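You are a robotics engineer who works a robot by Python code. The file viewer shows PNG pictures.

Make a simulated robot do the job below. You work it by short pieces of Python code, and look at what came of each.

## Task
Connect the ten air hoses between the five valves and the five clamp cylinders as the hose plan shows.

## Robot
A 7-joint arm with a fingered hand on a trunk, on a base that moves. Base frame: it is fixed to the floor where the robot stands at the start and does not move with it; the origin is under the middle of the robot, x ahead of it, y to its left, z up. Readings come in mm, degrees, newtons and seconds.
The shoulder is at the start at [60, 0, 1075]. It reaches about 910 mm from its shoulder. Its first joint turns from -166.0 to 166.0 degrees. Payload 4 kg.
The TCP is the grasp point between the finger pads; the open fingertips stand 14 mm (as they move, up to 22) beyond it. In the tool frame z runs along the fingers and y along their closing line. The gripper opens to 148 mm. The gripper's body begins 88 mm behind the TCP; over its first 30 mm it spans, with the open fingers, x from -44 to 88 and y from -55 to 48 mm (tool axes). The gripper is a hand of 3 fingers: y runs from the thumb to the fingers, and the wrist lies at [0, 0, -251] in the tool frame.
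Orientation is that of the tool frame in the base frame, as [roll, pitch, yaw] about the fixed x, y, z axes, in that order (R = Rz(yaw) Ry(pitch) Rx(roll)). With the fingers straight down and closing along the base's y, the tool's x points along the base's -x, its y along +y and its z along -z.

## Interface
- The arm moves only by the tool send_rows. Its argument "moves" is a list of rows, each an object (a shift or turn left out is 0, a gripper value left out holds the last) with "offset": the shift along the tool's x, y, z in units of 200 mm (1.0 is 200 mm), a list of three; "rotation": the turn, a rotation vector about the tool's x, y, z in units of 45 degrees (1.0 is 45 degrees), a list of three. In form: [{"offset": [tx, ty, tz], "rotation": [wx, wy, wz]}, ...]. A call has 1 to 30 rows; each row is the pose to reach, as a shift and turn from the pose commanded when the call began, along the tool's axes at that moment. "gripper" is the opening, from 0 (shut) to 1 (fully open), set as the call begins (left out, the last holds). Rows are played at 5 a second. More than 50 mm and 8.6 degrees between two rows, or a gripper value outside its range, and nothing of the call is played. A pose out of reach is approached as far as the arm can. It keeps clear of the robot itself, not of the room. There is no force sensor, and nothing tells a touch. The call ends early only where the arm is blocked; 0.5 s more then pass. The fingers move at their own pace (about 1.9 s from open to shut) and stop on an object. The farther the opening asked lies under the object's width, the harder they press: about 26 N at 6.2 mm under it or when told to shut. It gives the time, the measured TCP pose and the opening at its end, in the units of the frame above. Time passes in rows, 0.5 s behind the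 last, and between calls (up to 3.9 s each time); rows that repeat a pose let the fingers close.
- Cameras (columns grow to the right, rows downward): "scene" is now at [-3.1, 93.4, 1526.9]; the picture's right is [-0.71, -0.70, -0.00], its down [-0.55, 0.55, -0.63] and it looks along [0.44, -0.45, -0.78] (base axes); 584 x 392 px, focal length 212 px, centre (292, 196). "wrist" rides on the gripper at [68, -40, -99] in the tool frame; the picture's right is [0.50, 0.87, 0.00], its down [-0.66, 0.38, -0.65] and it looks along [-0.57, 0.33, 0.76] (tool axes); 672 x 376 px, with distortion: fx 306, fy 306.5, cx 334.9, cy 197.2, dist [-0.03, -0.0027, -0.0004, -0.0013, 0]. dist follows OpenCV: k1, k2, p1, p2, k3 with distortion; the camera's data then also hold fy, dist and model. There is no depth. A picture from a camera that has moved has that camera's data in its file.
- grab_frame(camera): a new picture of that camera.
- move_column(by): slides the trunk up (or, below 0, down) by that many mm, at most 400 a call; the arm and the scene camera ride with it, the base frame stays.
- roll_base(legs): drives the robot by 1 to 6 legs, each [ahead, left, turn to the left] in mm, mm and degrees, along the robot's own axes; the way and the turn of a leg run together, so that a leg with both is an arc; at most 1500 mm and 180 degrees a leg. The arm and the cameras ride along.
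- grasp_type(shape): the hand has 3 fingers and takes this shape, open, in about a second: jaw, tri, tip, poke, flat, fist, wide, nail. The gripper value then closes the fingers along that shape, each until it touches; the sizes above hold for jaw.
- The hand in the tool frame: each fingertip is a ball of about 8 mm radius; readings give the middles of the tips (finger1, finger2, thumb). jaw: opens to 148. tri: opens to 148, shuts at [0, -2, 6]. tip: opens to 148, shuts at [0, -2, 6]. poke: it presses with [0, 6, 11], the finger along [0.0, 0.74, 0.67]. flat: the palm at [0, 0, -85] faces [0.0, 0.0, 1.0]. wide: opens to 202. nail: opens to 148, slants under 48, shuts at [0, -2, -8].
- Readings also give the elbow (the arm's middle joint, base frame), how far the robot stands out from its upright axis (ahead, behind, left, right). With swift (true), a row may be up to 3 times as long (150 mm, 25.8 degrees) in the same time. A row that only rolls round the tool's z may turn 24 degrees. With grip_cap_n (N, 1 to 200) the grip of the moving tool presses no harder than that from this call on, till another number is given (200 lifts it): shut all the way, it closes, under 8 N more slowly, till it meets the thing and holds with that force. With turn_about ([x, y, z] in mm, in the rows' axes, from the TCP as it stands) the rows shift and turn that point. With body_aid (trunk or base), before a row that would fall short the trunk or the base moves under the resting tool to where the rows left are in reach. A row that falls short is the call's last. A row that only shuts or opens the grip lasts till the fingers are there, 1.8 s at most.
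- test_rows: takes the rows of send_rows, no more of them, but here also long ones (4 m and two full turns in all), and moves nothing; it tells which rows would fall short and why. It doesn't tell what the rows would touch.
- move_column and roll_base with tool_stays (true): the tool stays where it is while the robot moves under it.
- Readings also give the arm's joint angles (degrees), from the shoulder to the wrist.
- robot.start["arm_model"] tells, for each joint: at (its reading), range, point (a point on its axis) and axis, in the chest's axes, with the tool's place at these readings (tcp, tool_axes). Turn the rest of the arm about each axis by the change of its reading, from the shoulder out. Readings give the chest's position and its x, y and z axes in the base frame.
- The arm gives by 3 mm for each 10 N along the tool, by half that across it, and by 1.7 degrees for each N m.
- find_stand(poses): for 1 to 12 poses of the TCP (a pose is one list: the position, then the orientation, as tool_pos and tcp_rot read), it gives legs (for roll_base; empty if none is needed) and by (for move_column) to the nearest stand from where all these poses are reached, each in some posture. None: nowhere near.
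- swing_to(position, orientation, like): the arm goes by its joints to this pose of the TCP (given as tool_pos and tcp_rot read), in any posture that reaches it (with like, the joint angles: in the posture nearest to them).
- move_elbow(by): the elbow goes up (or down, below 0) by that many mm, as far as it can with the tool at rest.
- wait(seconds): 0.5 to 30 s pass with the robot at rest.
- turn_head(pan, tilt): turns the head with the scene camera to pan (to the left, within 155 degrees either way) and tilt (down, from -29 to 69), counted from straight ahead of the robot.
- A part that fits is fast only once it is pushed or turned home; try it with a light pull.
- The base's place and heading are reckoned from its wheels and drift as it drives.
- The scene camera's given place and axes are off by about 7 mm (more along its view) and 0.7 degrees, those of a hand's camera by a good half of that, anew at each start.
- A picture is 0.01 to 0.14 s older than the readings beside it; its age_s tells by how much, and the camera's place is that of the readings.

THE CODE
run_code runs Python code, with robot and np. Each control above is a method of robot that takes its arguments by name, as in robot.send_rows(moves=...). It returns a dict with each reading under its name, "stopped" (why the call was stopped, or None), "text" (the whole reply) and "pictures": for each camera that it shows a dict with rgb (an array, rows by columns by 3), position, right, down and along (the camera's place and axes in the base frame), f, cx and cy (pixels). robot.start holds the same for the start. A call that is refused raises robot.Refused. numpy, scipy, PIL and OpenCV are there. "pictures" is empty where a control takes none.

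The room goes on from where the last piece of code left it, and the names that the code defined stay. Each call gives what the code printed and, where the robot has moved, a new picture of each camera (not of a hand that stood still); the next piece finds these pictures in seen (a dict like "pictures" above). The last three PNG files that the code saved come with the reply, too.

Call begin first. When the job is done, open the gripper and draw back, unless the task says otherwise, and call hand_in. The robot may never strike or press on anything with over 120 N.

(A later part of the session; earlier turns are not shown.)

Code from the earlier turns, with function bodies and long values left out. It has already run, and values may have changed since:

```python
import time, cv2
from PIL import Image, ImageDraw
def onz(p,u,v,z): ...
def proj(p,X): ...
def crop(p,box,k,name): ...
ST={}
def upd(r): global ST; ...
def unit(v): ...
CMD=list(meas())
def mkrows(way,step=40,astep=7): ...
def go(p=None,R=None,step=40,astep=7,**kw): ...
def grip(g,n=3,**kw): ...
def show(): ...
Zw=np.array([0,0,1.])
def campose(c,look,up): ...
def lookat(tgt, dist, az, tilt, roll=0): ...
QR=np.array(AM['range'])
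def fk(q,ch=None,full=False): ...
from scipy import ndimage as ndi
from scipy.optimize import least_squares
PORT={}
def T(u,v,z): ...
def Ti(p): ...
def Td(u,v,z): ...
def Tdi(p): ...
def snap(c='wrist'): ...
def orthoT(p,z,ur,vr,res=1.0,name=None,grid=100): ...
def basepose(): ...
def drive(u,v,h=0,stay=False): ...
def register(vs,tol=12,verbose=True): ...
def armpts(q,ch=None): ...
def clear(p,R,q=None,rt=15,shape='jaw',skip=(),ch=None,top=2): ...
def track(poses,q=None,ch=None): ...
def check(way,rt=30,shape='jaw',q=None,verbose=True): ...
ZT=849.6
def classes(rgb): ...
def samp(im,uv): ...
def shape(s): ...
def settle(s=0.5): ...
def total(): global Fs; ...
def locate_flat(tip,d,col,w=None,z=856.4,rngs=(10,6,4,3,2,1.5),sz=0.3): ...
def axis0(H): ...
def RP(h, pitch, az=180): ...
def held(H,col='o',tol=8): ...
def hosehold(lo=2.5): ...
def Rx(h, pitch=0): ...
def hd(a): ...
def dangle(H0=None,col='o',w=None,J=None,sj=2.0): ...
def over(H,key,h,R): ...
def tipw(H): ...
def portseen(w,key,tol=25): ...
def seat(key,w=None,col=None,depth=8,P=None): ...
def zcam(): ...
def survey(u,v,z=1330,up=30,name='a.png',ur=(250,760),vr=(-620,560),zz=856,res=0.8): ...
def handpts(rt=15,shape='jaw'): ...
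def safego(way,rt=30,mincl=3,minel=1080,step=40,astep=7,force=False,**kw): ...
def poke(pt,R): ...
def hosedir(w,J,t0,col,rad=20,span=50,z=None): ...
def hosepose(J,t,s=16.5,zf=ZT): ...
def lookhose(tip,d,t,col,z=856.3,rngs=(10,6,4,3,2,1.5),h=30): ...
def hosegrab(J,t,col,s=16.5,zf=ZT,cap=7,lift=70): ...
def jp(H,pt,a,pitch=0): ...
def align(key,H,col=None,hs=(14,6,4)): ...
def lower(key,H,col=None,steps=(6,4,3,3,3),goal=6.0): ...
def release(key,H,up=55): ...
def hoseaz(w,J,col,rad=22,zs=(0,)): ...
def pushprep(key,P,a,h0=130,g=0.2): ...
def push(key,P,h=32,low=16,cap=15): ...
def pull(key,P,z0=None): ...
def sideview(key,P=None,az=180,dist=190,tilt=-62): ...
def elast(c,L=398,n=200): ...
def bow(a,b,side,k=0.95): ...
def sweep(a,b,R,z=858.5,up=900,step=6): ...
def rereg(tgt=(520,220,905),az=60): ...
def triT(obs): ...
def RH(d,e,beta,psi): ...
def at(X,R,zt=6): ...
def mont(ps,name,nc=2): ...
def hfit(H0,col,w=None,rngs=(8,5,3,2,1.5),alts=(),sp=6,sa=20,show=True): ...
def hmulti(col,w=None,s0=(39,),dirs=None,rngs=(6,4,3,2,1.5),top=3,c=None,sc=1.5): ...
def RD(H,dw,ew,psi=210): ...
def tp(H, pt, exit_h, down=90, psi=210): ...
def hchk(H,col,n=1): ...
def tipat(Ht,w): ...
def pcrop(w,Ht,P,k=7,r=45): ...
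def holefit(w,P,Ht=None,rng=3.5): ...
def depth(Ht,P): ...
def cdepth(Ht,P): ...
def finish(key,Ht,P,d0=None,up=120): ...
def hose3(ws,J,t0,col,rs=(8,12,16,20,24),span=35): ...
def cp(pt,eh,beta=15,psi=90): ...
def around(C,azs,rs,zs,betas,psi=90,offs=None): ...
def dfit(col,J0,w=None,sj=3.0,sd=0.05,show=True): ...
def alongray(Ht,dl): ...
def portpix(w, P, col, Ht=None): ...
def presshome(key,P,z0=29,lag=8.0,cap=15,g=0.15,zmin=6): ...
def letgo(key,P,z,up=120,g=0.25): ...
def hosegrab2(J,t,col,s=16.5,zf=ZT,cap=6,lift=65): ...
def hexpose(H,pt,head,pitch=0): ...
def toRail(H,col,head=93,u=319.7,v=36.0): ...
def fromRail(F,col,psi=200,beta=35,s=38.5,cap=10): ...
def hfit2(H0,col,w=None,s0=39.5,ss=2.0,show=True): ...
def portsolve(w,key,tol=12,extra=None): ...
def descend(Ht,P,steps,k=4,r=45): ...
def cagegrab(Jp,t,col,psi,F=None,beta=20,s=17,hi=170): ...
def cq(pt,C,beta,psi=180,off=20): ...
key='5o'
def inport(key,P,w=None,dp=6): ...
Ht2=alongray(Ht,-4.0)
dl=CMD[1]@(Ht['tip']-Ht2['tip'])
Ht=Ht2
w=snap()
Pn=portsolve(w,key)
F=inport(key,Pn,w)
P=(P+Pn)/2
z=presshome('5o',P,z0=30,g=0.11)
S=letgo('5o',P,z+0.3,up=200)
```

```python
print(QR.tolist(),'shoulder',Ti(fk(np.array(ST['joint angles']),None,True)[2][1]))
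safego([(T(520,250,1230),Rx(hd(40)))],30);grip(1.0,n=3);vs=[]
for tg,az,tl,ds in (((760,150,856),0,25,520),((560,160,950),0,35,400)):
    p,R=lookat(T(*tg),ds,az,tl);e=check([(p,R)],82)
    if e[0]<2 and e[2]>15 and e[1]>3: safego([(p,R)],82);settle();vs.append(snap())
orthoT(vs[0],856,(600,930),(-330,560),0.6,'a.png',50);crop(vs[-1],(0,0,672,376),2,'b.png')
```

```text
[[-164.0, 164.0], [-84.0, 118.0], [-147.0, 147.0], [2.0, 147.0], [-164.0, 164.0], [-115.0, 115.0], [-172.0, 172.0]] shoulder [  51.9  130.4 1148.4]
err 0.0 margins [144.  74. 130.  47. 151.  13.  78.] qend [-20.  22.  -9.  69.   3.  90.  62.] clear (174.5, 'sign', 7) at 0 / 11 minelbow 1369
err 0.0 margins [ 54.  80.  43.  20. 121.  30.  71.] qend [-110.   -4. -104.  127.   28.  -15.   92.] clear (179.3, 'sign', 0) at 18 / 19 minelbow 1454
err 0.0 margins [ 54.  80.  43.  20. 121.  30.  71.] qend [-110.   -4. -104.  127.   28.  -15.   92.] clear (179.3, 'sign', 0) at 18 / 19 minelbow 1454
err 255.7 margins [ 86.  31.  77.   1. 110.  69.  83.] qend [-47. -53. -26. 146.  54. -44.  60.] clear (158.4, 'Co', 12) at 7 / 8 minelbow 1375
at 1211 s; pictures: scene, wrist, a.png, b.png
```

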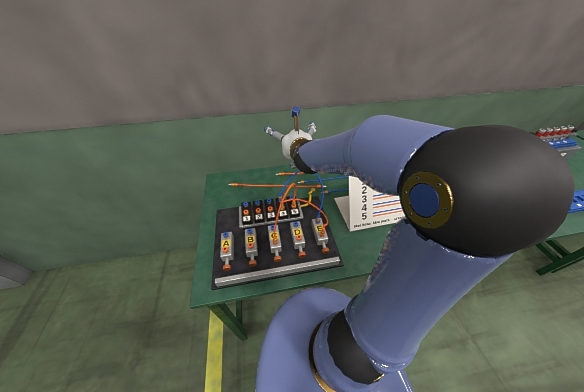

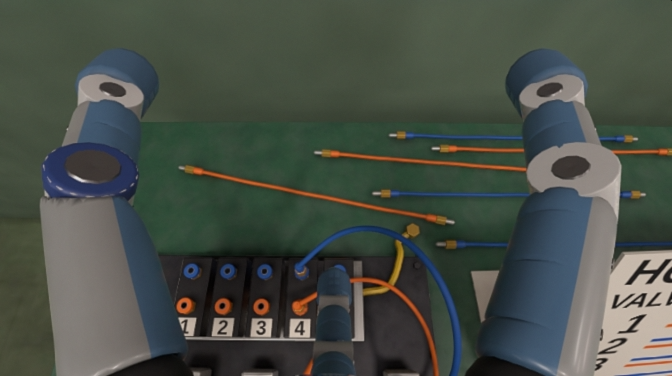

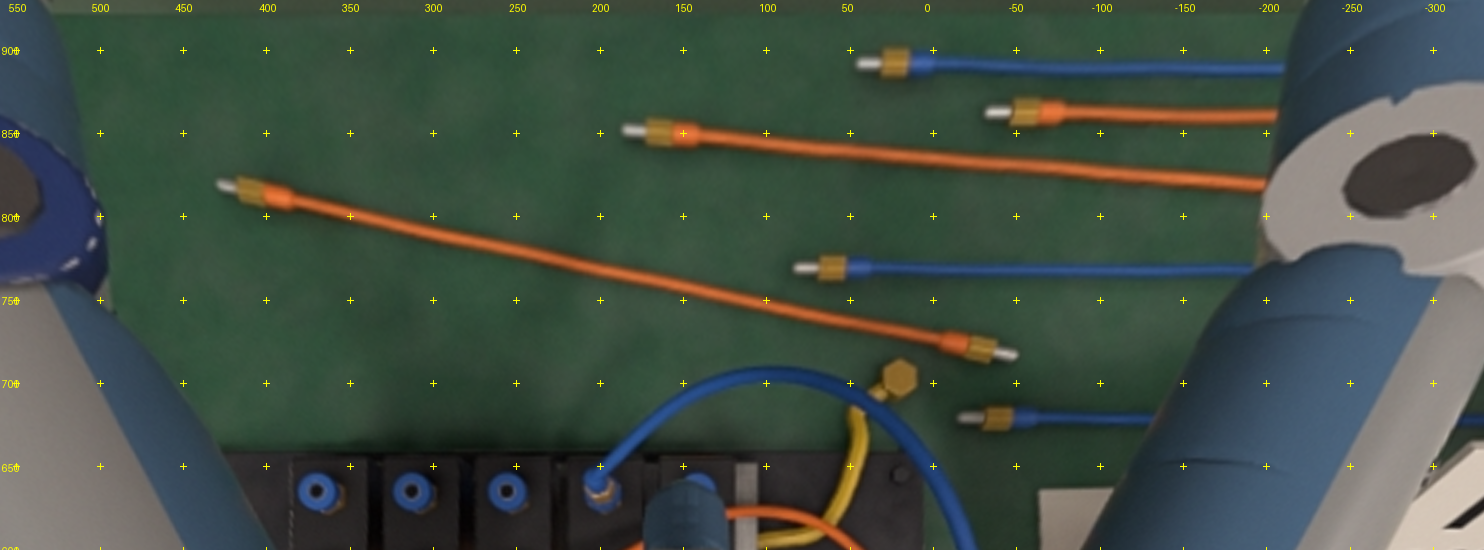

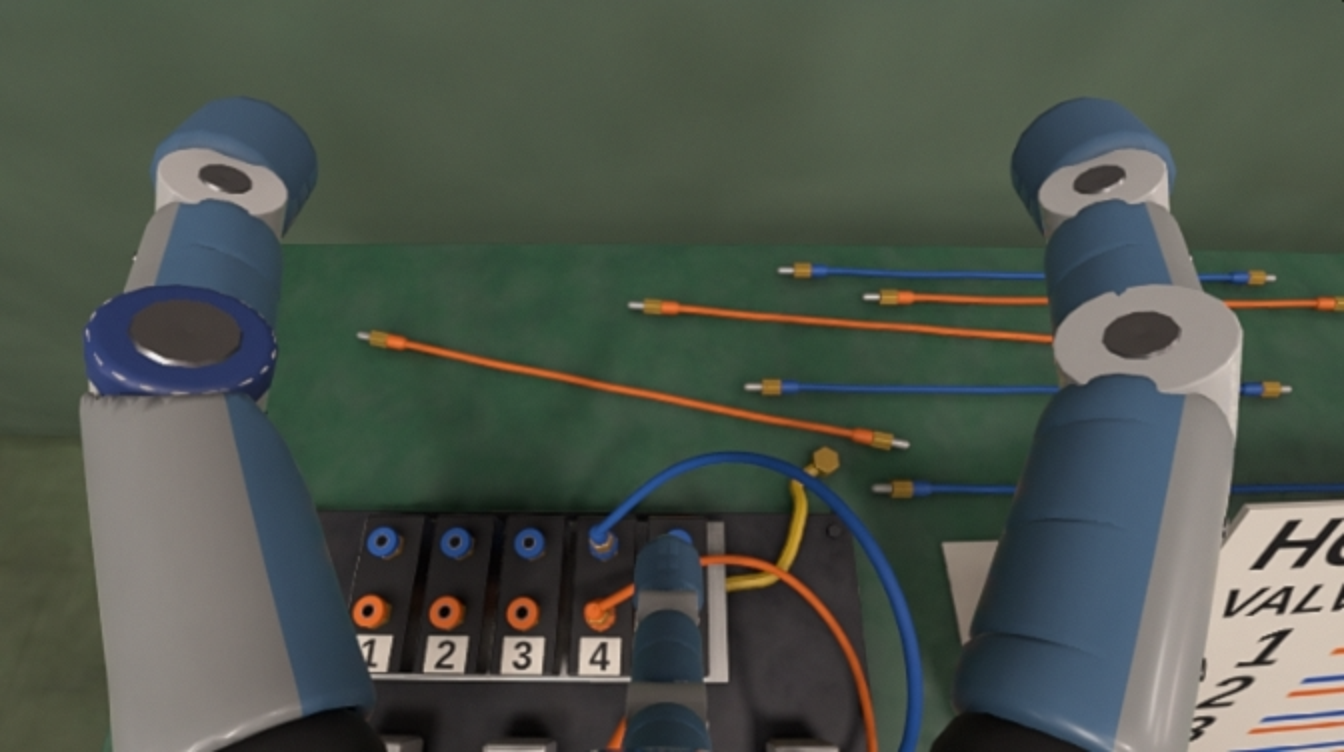

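```python
safego([(T(520,250,1230),Rx(hd(40)))],82);show()
upd(robot.turn_head(pan=50,tilt=45));s1=snap('scene');crop(s1,(0,0,584,392),2.5,'a.png')
orthoT(s1,0,(-200,1100),(300,1700),1.3,'b.png',200)
print([Ti(onz(s1,*q,0)) for q in ((292,196),)],ST['stands out'])
```

```text
err 0.0 margins [ 69.  81.  57.  22. 138.  22.  82.] qend [-46.  29. -52.  69.  23.  93.  49.] clear (182.7, '5o', 12) at 0 / 19 minelbow 1432
pos [576.6, 66.3, 1230.5] rot [-179.8, 0.0, 20.5] q [-42.4, 26.8, -44.8, 68.3, 18.7, 92.0, 51.6] elb [268.3, 155.7, 1437.6] gap 146.7 chest [39.8, 129.1, 1147.8] t 1214.2
[array([1021.2, 1581. ,   -0.3])] [619.0, 318.0, 316.0, 302.0]
at 1216 s; pictures: scene, wrist, a.png, b.png
```

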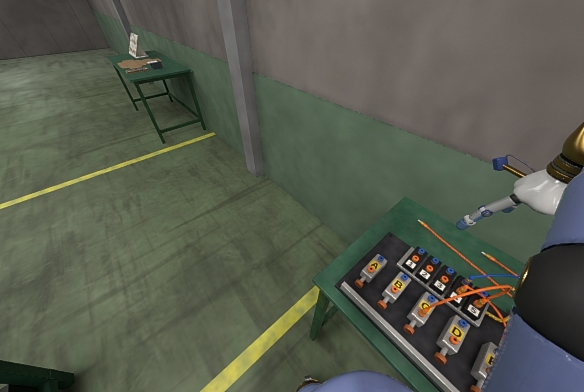

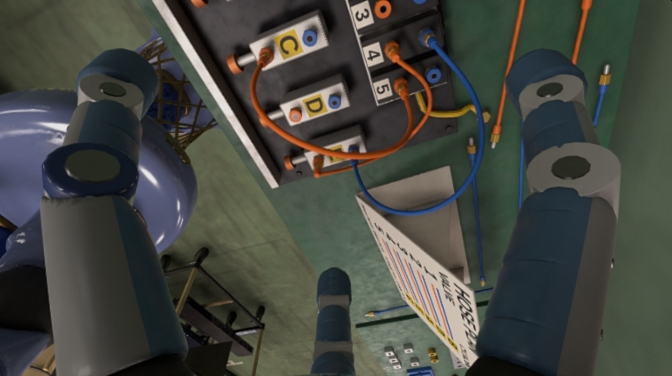

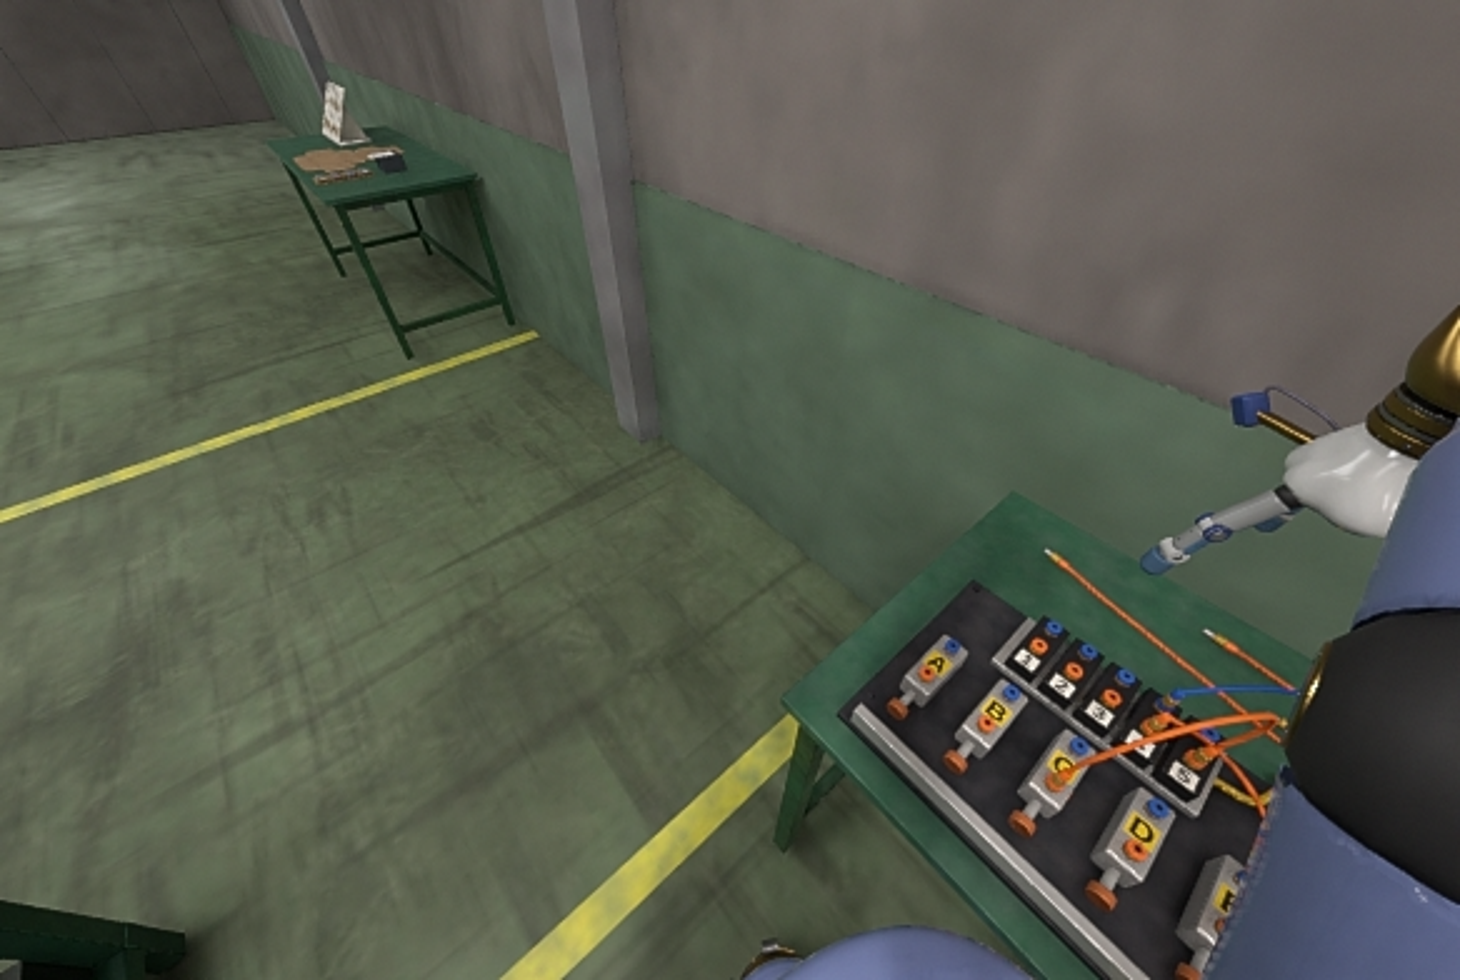

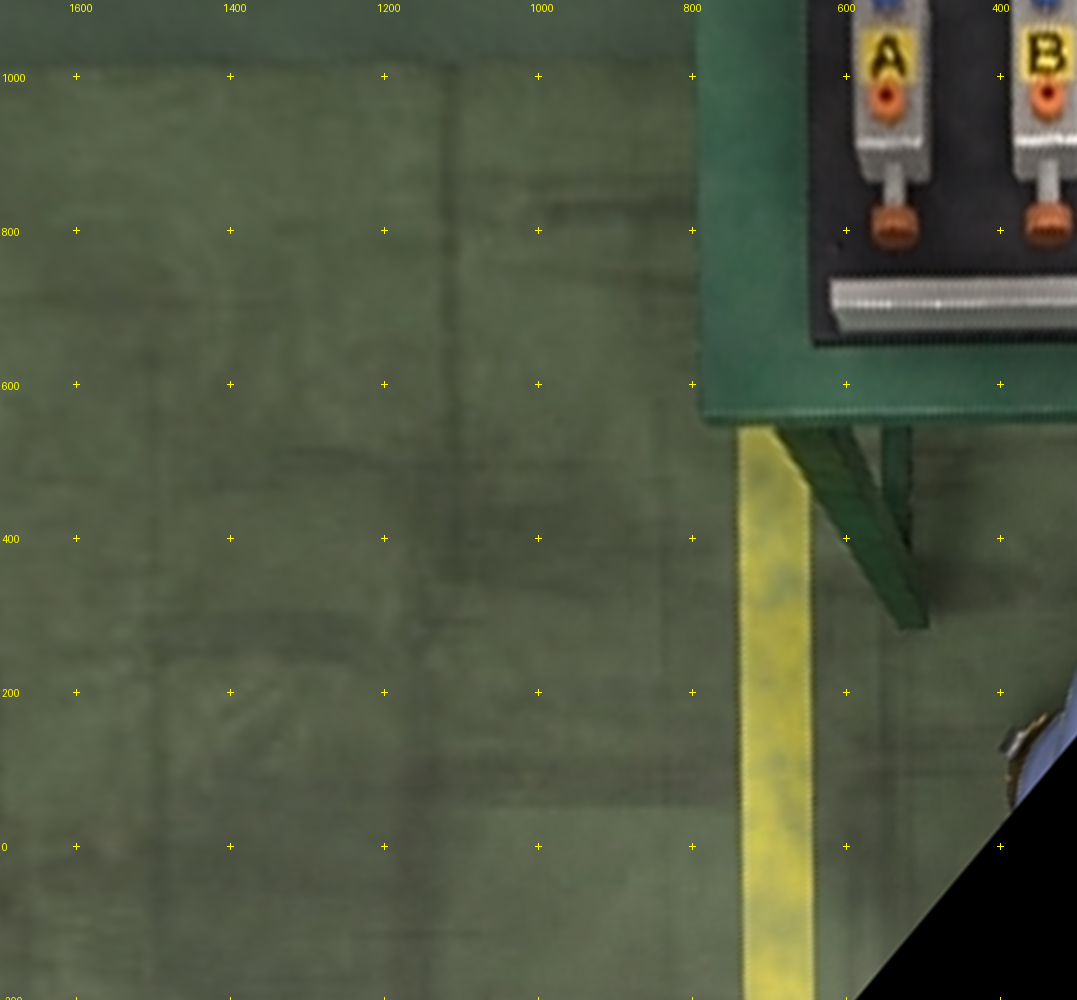

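```python
wcur=snap()
upd(robot.turn_head(pan=115,tilt=45));s2=snap('scene');orthoT(s2,0,(-1200,600),(0,1800),1.8,'b.png',200)
from scipy.special import comb
def bez(C,n=40):
    t=np.linspace(0,1,n)[:,None];m=len(C)-1;return sum(comb(m,i)*t**i*(1-t)**(m-i)*C[i] for i in range(m+1))
def dtm(w,col):
    k='dt'+col
    if k not in w:
        m=classes(w['rgb'])[col];w[k]=(ndi.distance_transform_edt(~m)-0.5*np.minimum(ndi.distance_transform_edt(m),3)+1.5).astype(np.float32)
    return w[k]
ARCH={}
def fitarch(a,b,ws,leans=(-60,-40,-20,0,20,40,60),stiff=True,L=402):
    col=a[1];A,B=PORT[a]+[0,0,30],PORT[b]+[0,0,30];e=unit(B-A);n=np.cross(Zw,e);c=np.linalg.norm(B-A);x,y,_=elast(c,L);best=None
    M=bez(np.eye(6),len(x))
    for ln in leans:
        up=Zw*np.cos(np.radians(ln))+n*np.sin(np.radians(ln));Y=A+x[:,None]*e+y[:,None]*up
        C0=np.linalg.lstsq(M[:,1:5],Y-M[:,[0]]*A-M[:,[5]]*B,rcond=None)[0]
        for cap in (12,5):
            def f(z,cap=cap):
                C=np.vstack([A,z.reshape(4,3),B]);Q=bez(C);ds=np.linalg.norm(np.diff(Q,axis=0),axis=1);r=[(ds-L/39)/0.6,np.diff(Q,2,axis=0).ravel()/1.5]
                if stiff: r.append(unit(C[1]-A)[:2]/0.15)
                for w in ws:
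                    uv=proj(w,Q);H_,W_=w['rgb'].shape[:2];ins=(uv[:,0]>1)&(uv[:,0]<W_-2)&(uv[:,1]>1)&(uv[:,1]<H_-2)&((Q-w['position'])@w['along']>10)
                    d=np.where(ins,samp(dtm(w,col),np.clip(uv,1,[W_-2,H_-2])[None])[0],cap);r.append(np.sqrt(2)*cap/3*np.sqrt(d*d/(d*d+cap*cap/4)))
                return np.concatenate(r)
            s=least_squares(f,C0.ravel(),diff_step=None,x_scale=10,max_nfev=40,jac='2-point' if False else (lambda z,f=f:np.stack([(f(z+0.7*np.eye(12)[i])-f(z-0.7*np.eye(12)[i]))/1.4 for i in range(12)],1)));C0=s.x.reshape(4,3)
        if best is None or s.cost<best[0]: best=(s.cost,bez(np.vstack([A,C0,B])),ln)
    Q=Ti(best[1]);ARCH[a+b]=Q;print(a,b,'cost %.0f'%best[0],'start',best[2],Q[[6,13,20,26,33]].round().tolist());return Q
def drawarch(w,k=1.3):
    im=Image.fromarray(w['rgb']);im=im.resize((int(im.width*k),int(im.height*k)),Image.BICUBIC);dr=ImageDraw.Draw(im)
    for Q in ARCH.values():
        for x,y in (proj(w,np.array([T(*q) for q in Q]))+.5)*k: dr.ellipse([x-1,y-1,x+1,y+1],fill='white')
    return np.array(im)
WS=[vs[0],wcur,s1]
fitarch('Co','5o',WS);fitarch('Eb','4b',WS);fitarch('Eo','4o',WS,leans=(-110,-90),stiff=False)
mont([drawarch(w_) for w_ in WS[:2]],'a.png')
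```

```text
Co 5o cost 144 start 0 [[425.0, 244.0, 1008.0], [444.0, 222.0, 1073.0], [496.0, 182.0, 1096.0], [545.0, 155.0, 1073.0], [575.0, 149.0, 1008.0]]
Eb 4b cost 153 start -40 [[493.0, 53.0, 1005.0], [540.0, 46.0, 1058.0], [603.0, 71.0, 1069.0], [639.0, 113.0, 1046.0], [637.0, 163.0, 996.0]]
Eo 4o cost 123 start -110 [[459.0, 33.0, 906.0], [519.0, 14.0, 873.0], [584.0, 40.0, 868.0], [616.0, 87.0, 882.0], [604.0, 150.0, 911.0]]
at 1218 s; pictures: scene, wrist, b.png, a.png
```

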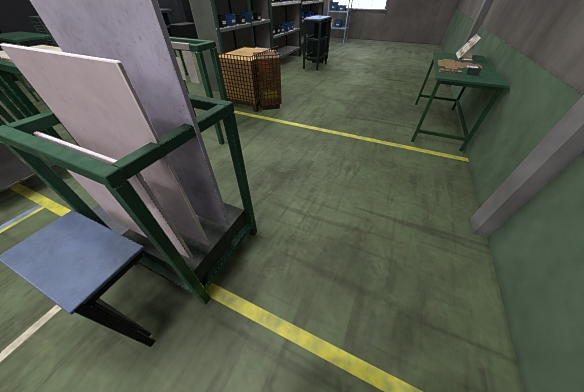

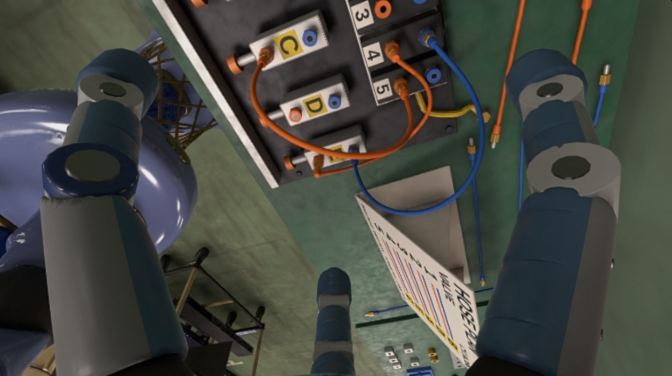

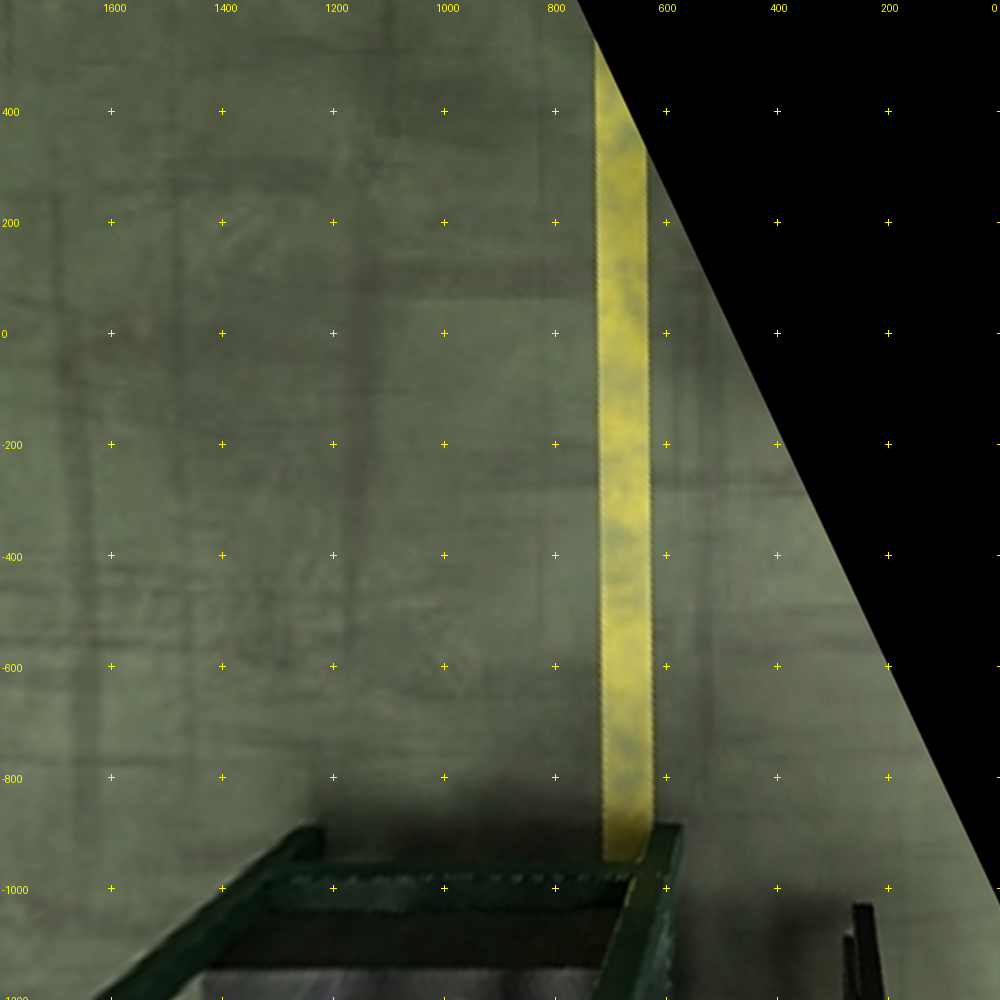

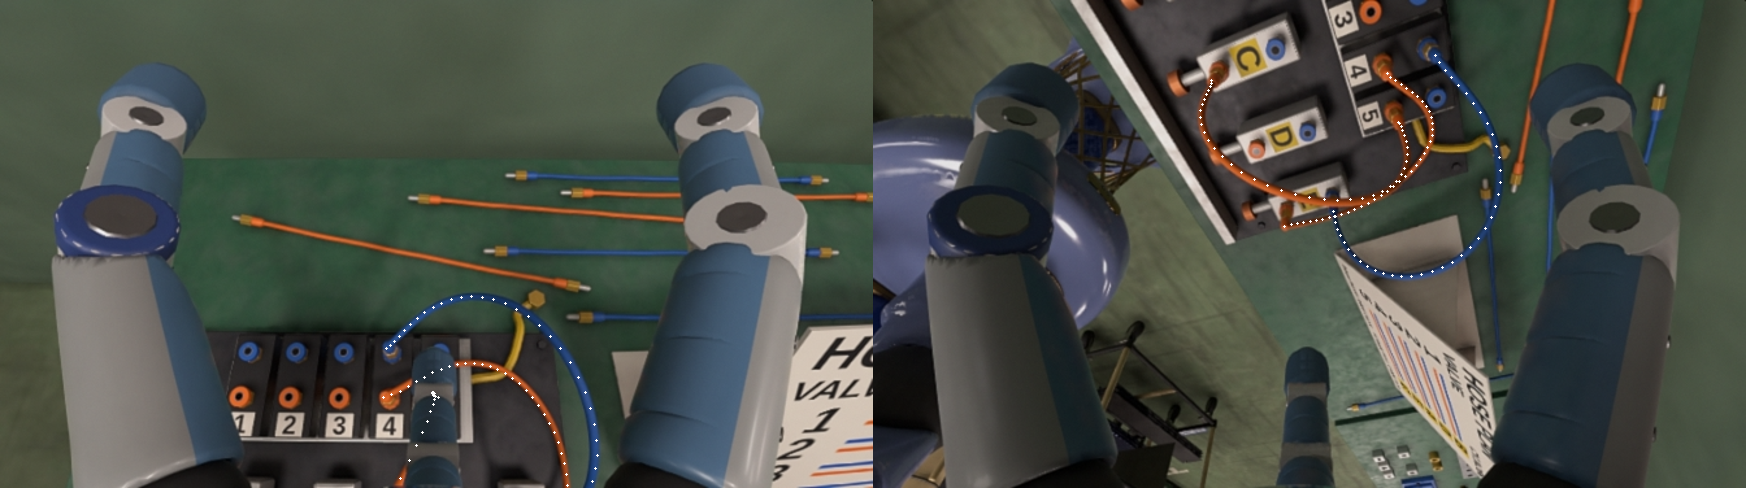

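```python
def soft(p,R,q=None,rt=15,shape='jaw',skip=()):
    H=handpts(rt,shape);S=np.c_[H[:,:3]@R.T+p,H[:,3]]
    if q is not None: S=np.vstack([S,armpts(q)])
    X=Ti(S[:,:3]);out=[]
    for k,Q in ARCH.items():
        if k in skip: continue
        D=np.linalg.norm(X[:,None]-Q[None],axis=2)-S[:,3:]-3;i=np.unravel_index(D.argmin(),D.shape);out.append((round(float(D.min())),k,int(i[0])))
    return sorted(out)[:3]
_check0=check
def check(way,rt=30,shape='jaw',q=None,verbose=True):
    ps=mkrows(way,25,5);Qs,E=track(ps,q)
    mg=np.minimum(Qs-QR[:,0],QR[:,1]-Qs).min(0)
    cl=[clear(p,R,qq,rt,shape,top=1)[0] for (p,R),qq in zip(ps,Qs)];i=int(np.argmin([c[0] for c in cl]))
    sf=[soft(p,R,qq,rt,shape)[0] for (p,R),qq in zip(ps,Qs)];j=int(np.argmin([c[0] for c in sf]))
    ez=min(fk(qq,None,True)[2][3][2] for qq in Qs)
    if verbose: print('err %.0f'%E.max(),'marg %.0f(q%d)'%(mg.min(),mg.argmin()+1),'q',Qs[-1].round(0).astype(int).tolist(),'clear',cl[i],'at %d/%d'%(i,len(ps)),'soft',sf[j] if sf[j][0]<40 else '-','elb',round(ez))
    return E.max(),mg.min(),cl[i][0],ez,Qs[-1],sf[j][0]
safego([(T(430,132,1230),Rx(hd(60)))],82);print(ST['stands out'])
upd(robot.turn_head(pan=-10,tilt=48))
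drive(-70,135,0);drive(-70,890,0);drive(-70,890,-90)
crop(snap('scene'),(0,0,584,392),2,'a.png')
```

```text
err 0 marg 25(q6) q [-45, 4, -47, 94, 3, 83, 27] clear (214.2, 'sign', 12) at 5/6 soft - elb 1448
[521.0, 318.0, 307.0, 302.0]
base (array([-73.1, 137. ]), np.float64(-0.1269631103791795)) [522.0, 327.0, 325.0, 303.0]
base (array([-67.8, 888.7]), np.float64(0.5730368896208198)) [520.0, 327.0, 324.0, 313.0]
base (array([-69. , 893.1]), np.float64(-89.72696311037917)) [520.0, 324.0, 325.0, 315.0]
at 1232 s; pictures: scene, wrist, a.png
```

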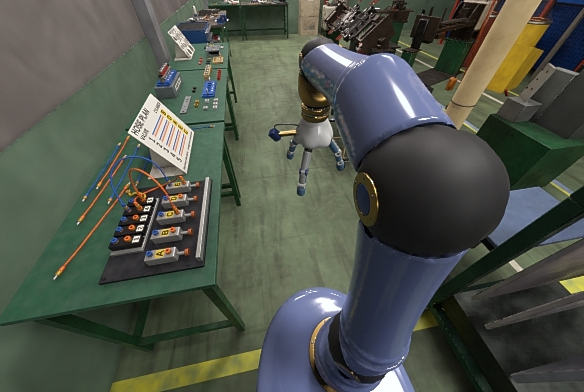

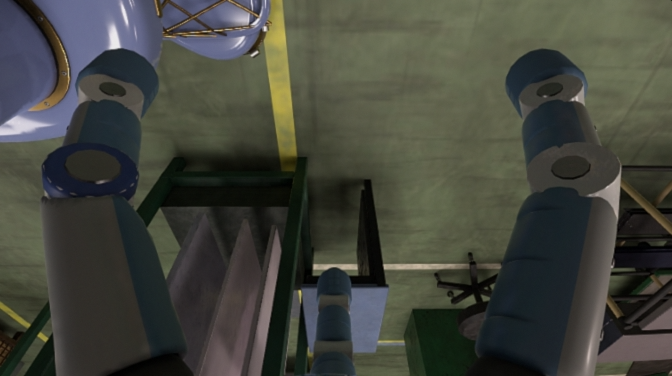

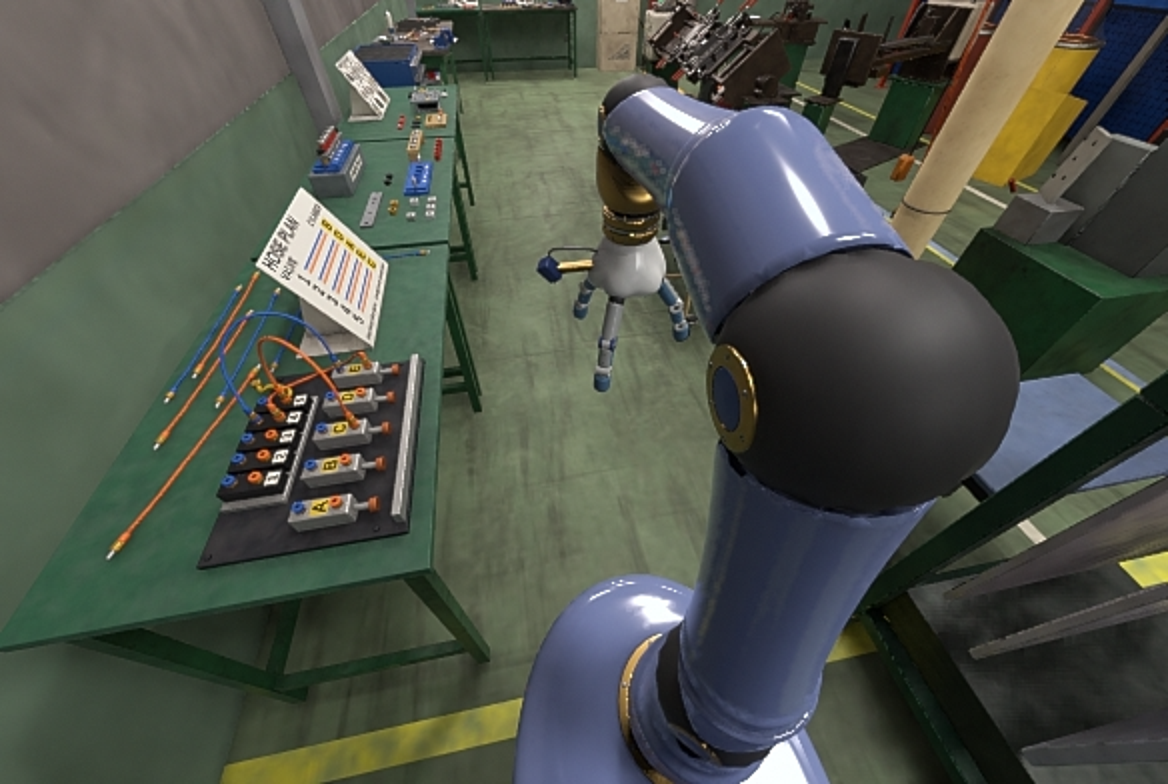

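```python
drive(590,890,-90)
upd(robot.turn_head(pan=0,tilt=60))
p,R=lookat(T(540,330,905),340,-30,-15);safego([(p,R)],82);settle();v=snap()
def showports(w,k=2):
    im=Image.fromarray(w['rgb']);im=im.resize((int(im.width*k),int(im.height*k)),Image.BICUBIC);dr=ImageDraw.Draw(im)
    for key,X in PORT.items():
        x,y=(proj(w,X)[0]+.5)*k;dr.line([(x-5,y),(x+5,y)],fill='white');dr.line([(x,y-5),(x,y+5)],fill='white');dr.text((x+6,y+3),key,fill='yellow')
    return im
showports(v).save('a.png');crop(snap('scene'),(0,0,584,392),2,'b.png');show()
```

```text
base (array([584.8, 888. ]), np.float64(-89.52696311037919)) [521.0, 324.0, 325.0, 321.0]
err 0 marg 35(q6) q [-21, 30, -43, 91, 50, 68, 22] clear (147.5, '1o', 12) at 7/8 soft - elb 1427
pos [663.5, 89.9, 1108.1] rot [-166.6, -22.3, -82.1] q [-19.4, 29.3, -41.2, 91.4, 48.5, 67.5, 23.2] elb [806.8, 402.9, 1428.3] gap 146.7 chest [847.8, 647.1, 1148.0] t 1240.2
at 1240 s; pictures: scene, wrist, a.png, b.png
```

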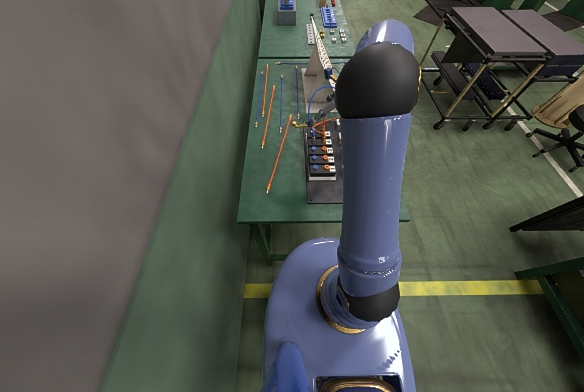

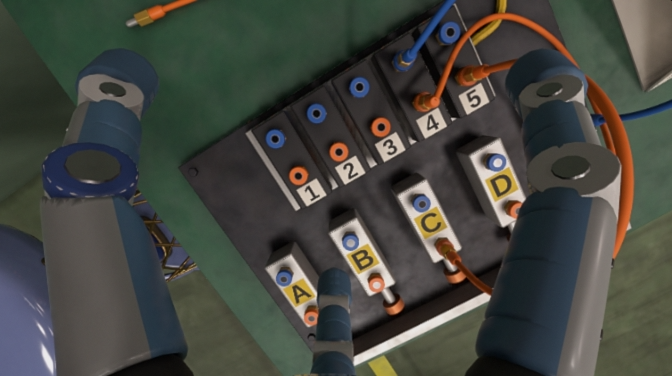

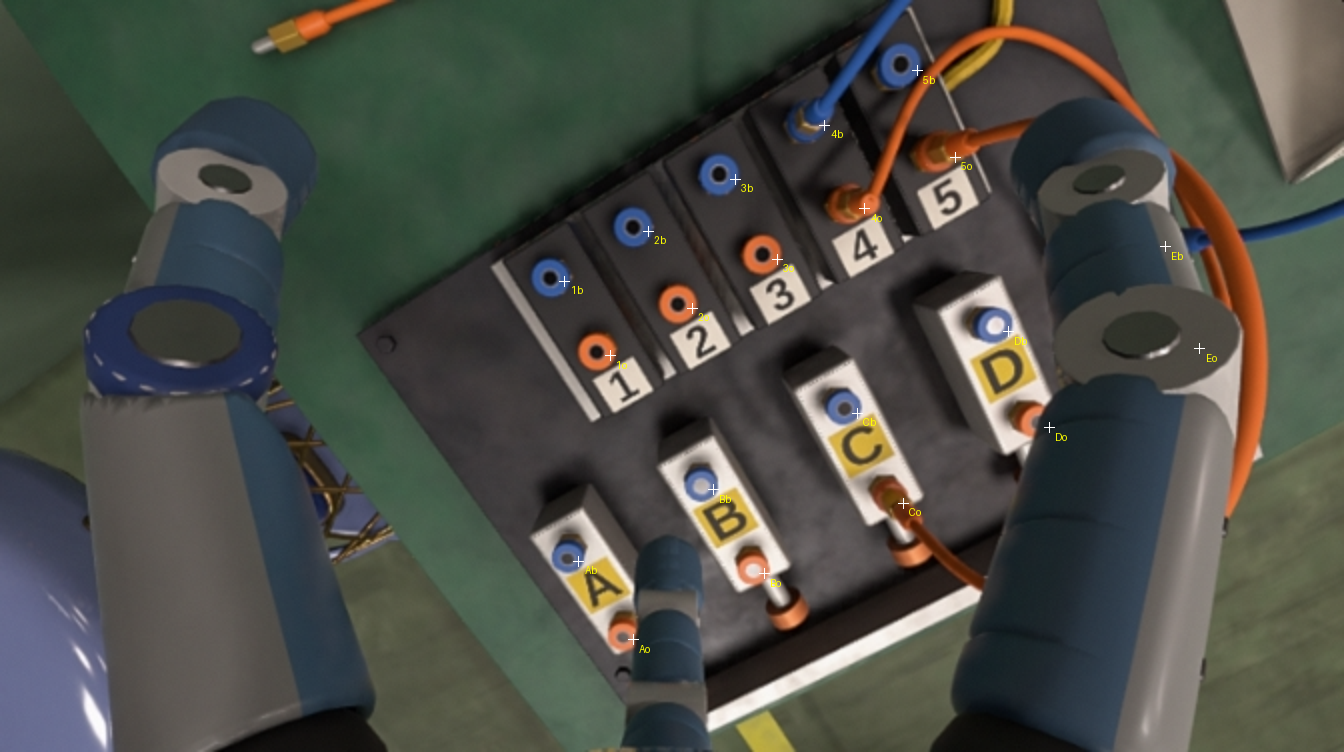

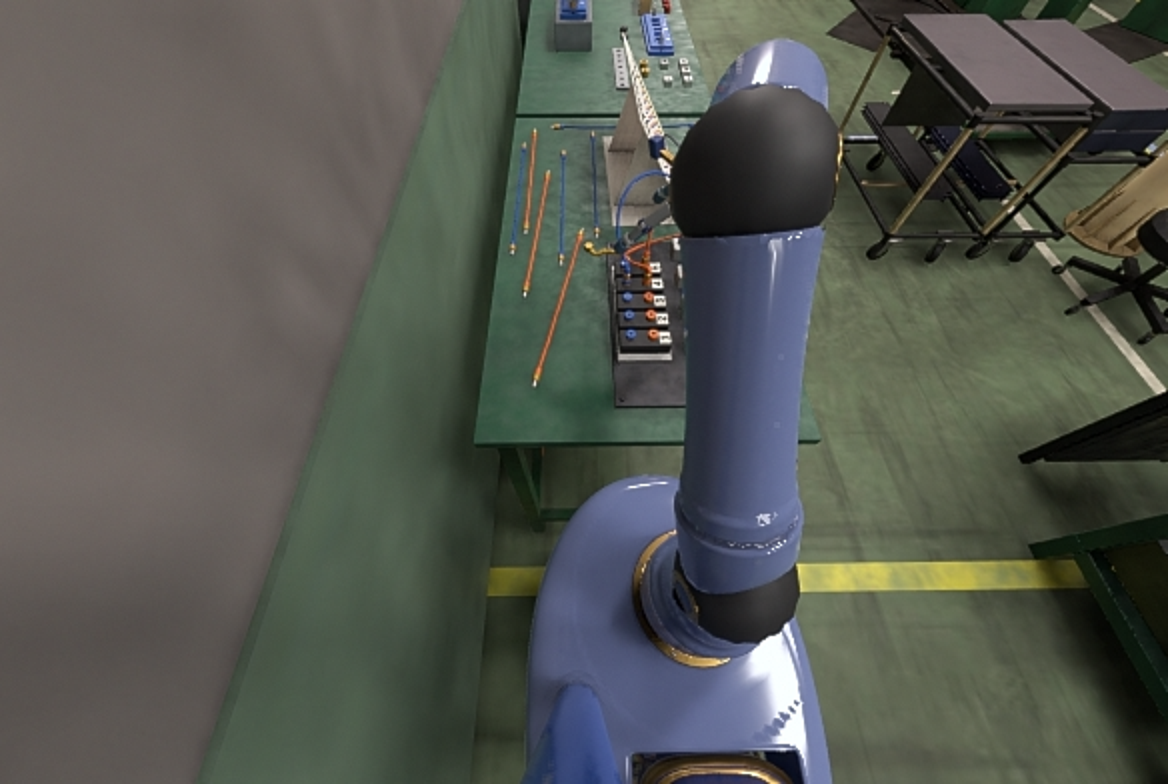

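```python
register([v],14);register([v]);print(basepose())
ws=[]
for c,lk,up in ((T(560,560,1180),-Zw,hd(-90)),(T(800,580,1150),unit(Td(-0.15,0,-1)),hd(-90)),(T(360,580,1150),unit(Td(0.15,0,-1)),hd(-90))):
    p,R=campose(c,lk,up);e=check([(p,R)],82)
    if e[0]<2 and e[2]>15 and e[1]>3: safego([(p,R)],82);settle();ws.append(snap())
mont(ws,'a.png')
```

```text
register n 13 delta [0.38, 7.13, 2.81, 0.03] rms 0.07
register n 13 delta [0.0, 0.0, -0.0, 0.02] rms 0.07
(array([583.1, 882.6]), np.float64(-89.91111529627645))
err 250 marg 1(q4) q [16, -54, 5, 146, 28, 24, 86] clear (124.1, 'Ab', 12) at 4/13 soft - elb 1375
err 52 marg 1(q4) q [33, -42, 90, 146, 9, 17, 171] clear (111.7, 'wall', 27) at 13/14 soft - elb 1398
err 20 marg 1(q4) q [7, 10, -65, 146, 75, 52, -10] clear (104.7, 'Ab', 12) at 5/15 soft - elb 1439
Traceback (most recent call last):
  File "code171", line 6, in <module>
    mont(ws,'a.png')
    ~~~~^^^^^^^^^^^^
  File "code116", line 3, in mont
    h=max(a.shape[0] for a in A);w=max(a.shape[1] for a in A)
ValueError: max() iterable argument is empty
at 1240 s; pictures: none, as the robot has not moved
```

```python
safego([(T(620,450,1200),Rx(hd(-40)))],82)
drive(620,812,-90);print(ST.get('stopped'))
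upd(robot.turn_head(pan=5,tilt=50))
def rereg(tgt=(540,330,905),az=-30):
    shape('jaw');grip(1.0,n=2)
    p,R=lookat(T(*tgt),340,az,-15);safego([(p,R)],82);settle();v=snap();register([v],14);register([v]);return v
v=rereg();print(basepose(),'shoulder',Ti(fk(np.array(ST['joint angles']),None,True)[2][1]))
ws=[]
for tg,az,tl,ds in (((760,60,856),-90,35,420),((740,120,856),-60,15,400)):
    p,R=lookat(T(*tg),ds,az,tl);e=check([(p,R)],82)
    if e[0]<2 and e[2]>15 and e[1]>3 and e[5]>15: safego([(p,R)],82);settle();ws.append(snap())
mont([cv2.resize(w_['rgb'],None,fx=1.3,fy=1.3) for w_ in ws],'a.png')
```

```text
err 0 marg 37(q6) q [-50, 3, -46, 100, 2, 78, 44] clear (162.9, 'Bb', 12) at 0/8 soft - elb 1438
base (array([620. , 813.8]), np.float64(-90.21111529627645)) [520.0, 327.0, 330.0, 296.0]
None
err 0 marg 40(q6) q [-24, 19, -49, 107, 45, 65, 15] clear (147.5, '1o', 12) at 6/7 soft - elb 1457
register n 12 delta [0.04, 1.35, -1.0, 0.39] rms 0.25
register n 12 delta [0.0, 0.03, -0.01, 0.23] rms 0.18
(array([618.6, 814.6]), np.float64(-90.2492141835918)) shoulder [ 616.8  752.  1146.8]
err 3 marg 1(q5) q [-92, 79, -87, 135, 163, 41, 32] clear (-35.8, 'wall', 47) at 15/16 soft - elb 1209
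err 0 marg 31(q4) q [-28, 21, -34, 116, 103, 36, 3] clear (104.4, '4b', 12) at 7/9 soft - elb 1452
err 0 marg 31(q4) q [-28, 21, -34, 116, 103, 36, 3] clear (104.4, '4b', 12) at 7/9 soft - elb 1452
at 1249 s; pictures: scene, wrist, a.png
```

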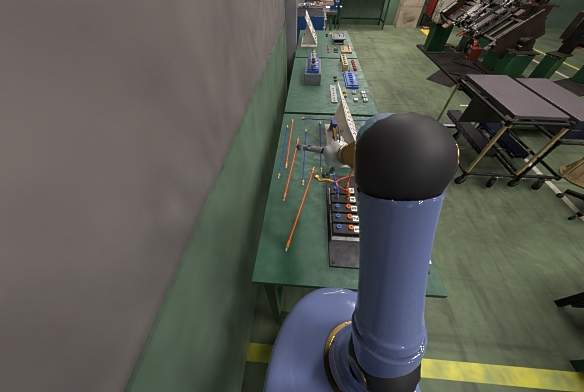

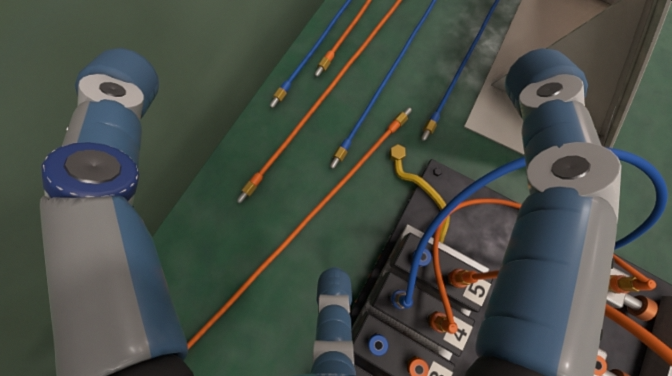

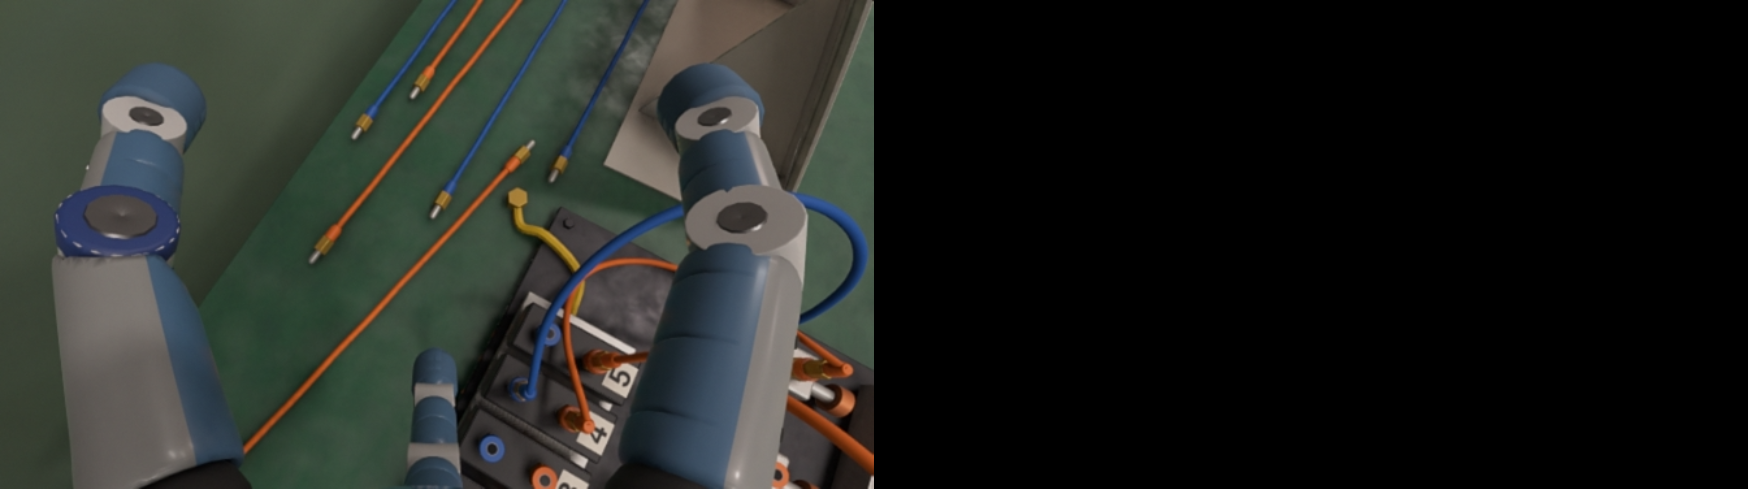

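```python
w=ws[0];c_old=np.array([760-520*np.sin(np.radians(25)),150,856+520*np.cos(np.radians(25))])
for z in (856,862,868,874,880,886):
    a=c_old+(np.array([703,20,856.])-c_old)*(z-c_old[2])/(856-c_old[2]);print(z,a[:2],Ti(onz(w,398,152,z))[:2])
p,R=lookat(T(700,40,860),260,-90,25);check([(p,R)],82)
p,R=lookat(T(700,40,860),300,90,-40);check([(p,R)],82)
crop(w,(350,90,480,220),7,'a.png')
```

```text
856 [703.  20.] [697.5  20.1]
862 [700.9  21.7] [697.3  23. ]
868 [698.9  23.3] [697.1  26. ]
874 [696.8  25. ] [697.   28.9]
880 [694.7  26.6] [696.8  31.8]
886 [692.6  28.3] [696.7  34.7]
err 6 marg 1(q5) q [-58, 74, -66, 108, 163, 39, 16] clear (12.4, 'supply', 12) at 6/7 soft (-11, 'Eb4b', 6) elb 1229
err 0 marg 33(q4) q [-25, 58, -38, 58, 33, 74, -68] clear (25.3, '4b', 24) at 30/31 soft (-10, 'Eb4b', 18) elb 1302
at 1249 s; pictures: a.png
```

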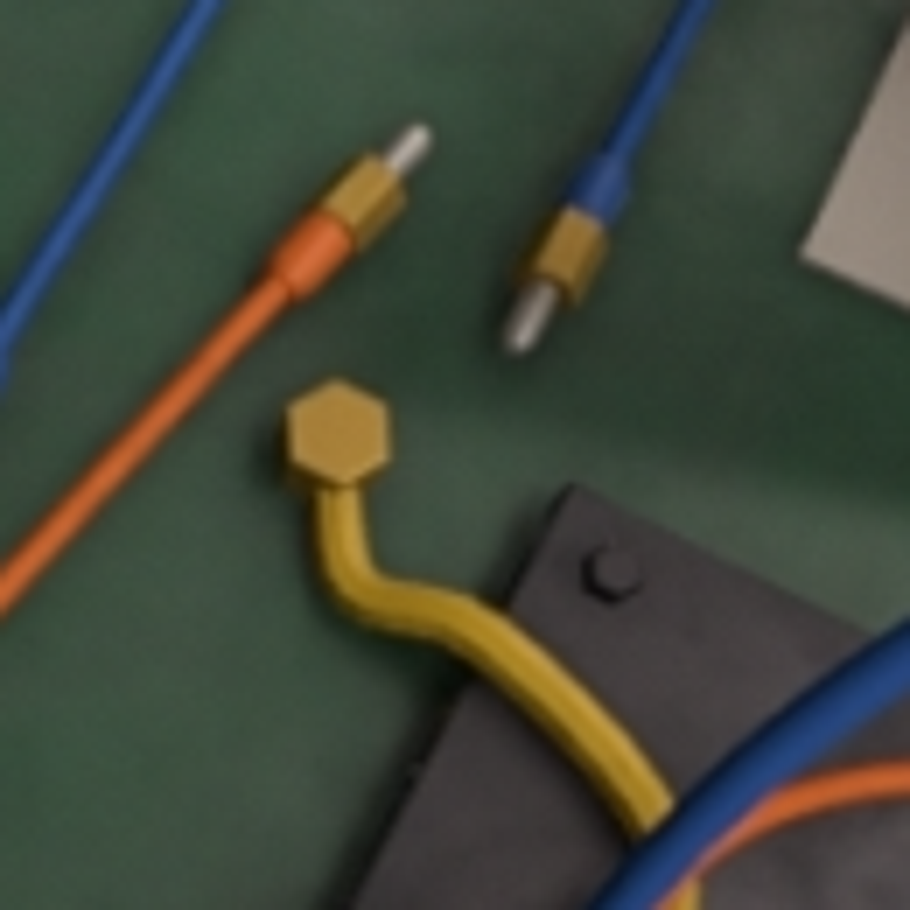

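```python
def dpose(F,lean=55,psi=210,s=39,zt=ZT+7.7,rev=False):
    d=unit(F['d']*[1,1,0])*(-1 if rev else 1);R=RH(d,-Zw,90-lean,psi)
    M=F['tip']-s*F['d'];M[2]=zt;m=np.array([6.7*np.cos(np.radians(psi)),6.7*np.sin(np.radians(psi)),6])
    return M-R@m,R
F=dict(tip=T(818,428,856.3),d=hd(77))
for psi in (210,90):
    p,R=dpose(F,55,psi);print(psi);check([(T(760,330,1200),Rx(hd(-20 if psi==210 else -60))),(p+[0,0,160],R),(p,R)],19)
    print(clear(p,R,None,13.4,'jaw',top=3))
```

```text
210
err 0 marg 7(q6) q [-18, 72, -7, 64, 28, 97, -104] clear (-3.9, 'table', 12) at 51/52 soft - elb 1217
[(-1.6, 'table', 12), (28.4, 'apron', 12), (78.0, '1b', 40)]
90
err 0 marg 3(q6) q [-25, 74, -19, 64, 37, 100, 10] clear (-3.9, 'table', 0) at 34/35 soft - elb 1211
[(-1.6, 'table', 0), (28.4, 'apron', 0), (83.1, 'wall', 40)]
at 1249 s; pictures: none, as the robot has not moved
```

```python
def dlook(F,col,lean=55,psi=90,rev=False,via=None,rngs=(12,8,5,3,2,1.5)):
    p,R=dpose(F,lean,psi,rev=rev)
    safego((via or [])+[(p+[0,0,130],R)],82 if ST['finger_gap']>60 else 22);shape('jaw');grip(0.15,n=3)
    safego([(p+[0,0,35]-12*R[:,2],R)],20,step=20);settle();w=snap()
    F1=locate_flat(F['tip'],F['d'],col,w=w,z=856.4,rngs=rngs,sz=0.5);Image.fromarray(F1['img']).save('b.png');return F1
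w=snap();p,R=campose(T(790,330,1230),-Zw,hd(-40));safego([(p,R)],82);settle();w=snap()
F=locate_flat(T(818,428,856.3),hd(77),'o',w=w,rngs=(8,5,3,2,1.5));Image.fromarray(F['img']).save('a.png')
F=dlook(F,'o');show()
```

```text
err 0 marg 19(q4) q [-42, 5, -33, 128, 65, 31, 26] clear (98.8, 'wall', 24) at 6/7 soft - elb 1458
plug [817.6 430.8 855.5] [22.5 97.4  0.4] score 31.7 38
err 0 marg 7(q6) q [-26, 58, -20, 71, 34, 108, 13] clear (83.6, 'wall', 40) at 17/18 soft - elb 1299
err 0 marg 8(q6) q [-24, 69, -19, 65, 36, 103, 11] clear (37.5, 'table', 0) at 3/4 soft - elb 1237
plug [816.8 433.4 855.4] [18.5 98.3 -0.1] score 13.9 15
pos [901.2, 100.0, 908.8] rot [-125.1, -0.1, -32.2] q [-24.7, 68.9, -19.8, 65.6, 36.1, 103.3, 10.6] elb [859.9, 186.0, 1238.5] gap 21.9 chest [861.4, 567.4, 1148.5] t 1258.6
at 1259 s; pictures: scene, wrist, a.png, b.png
```

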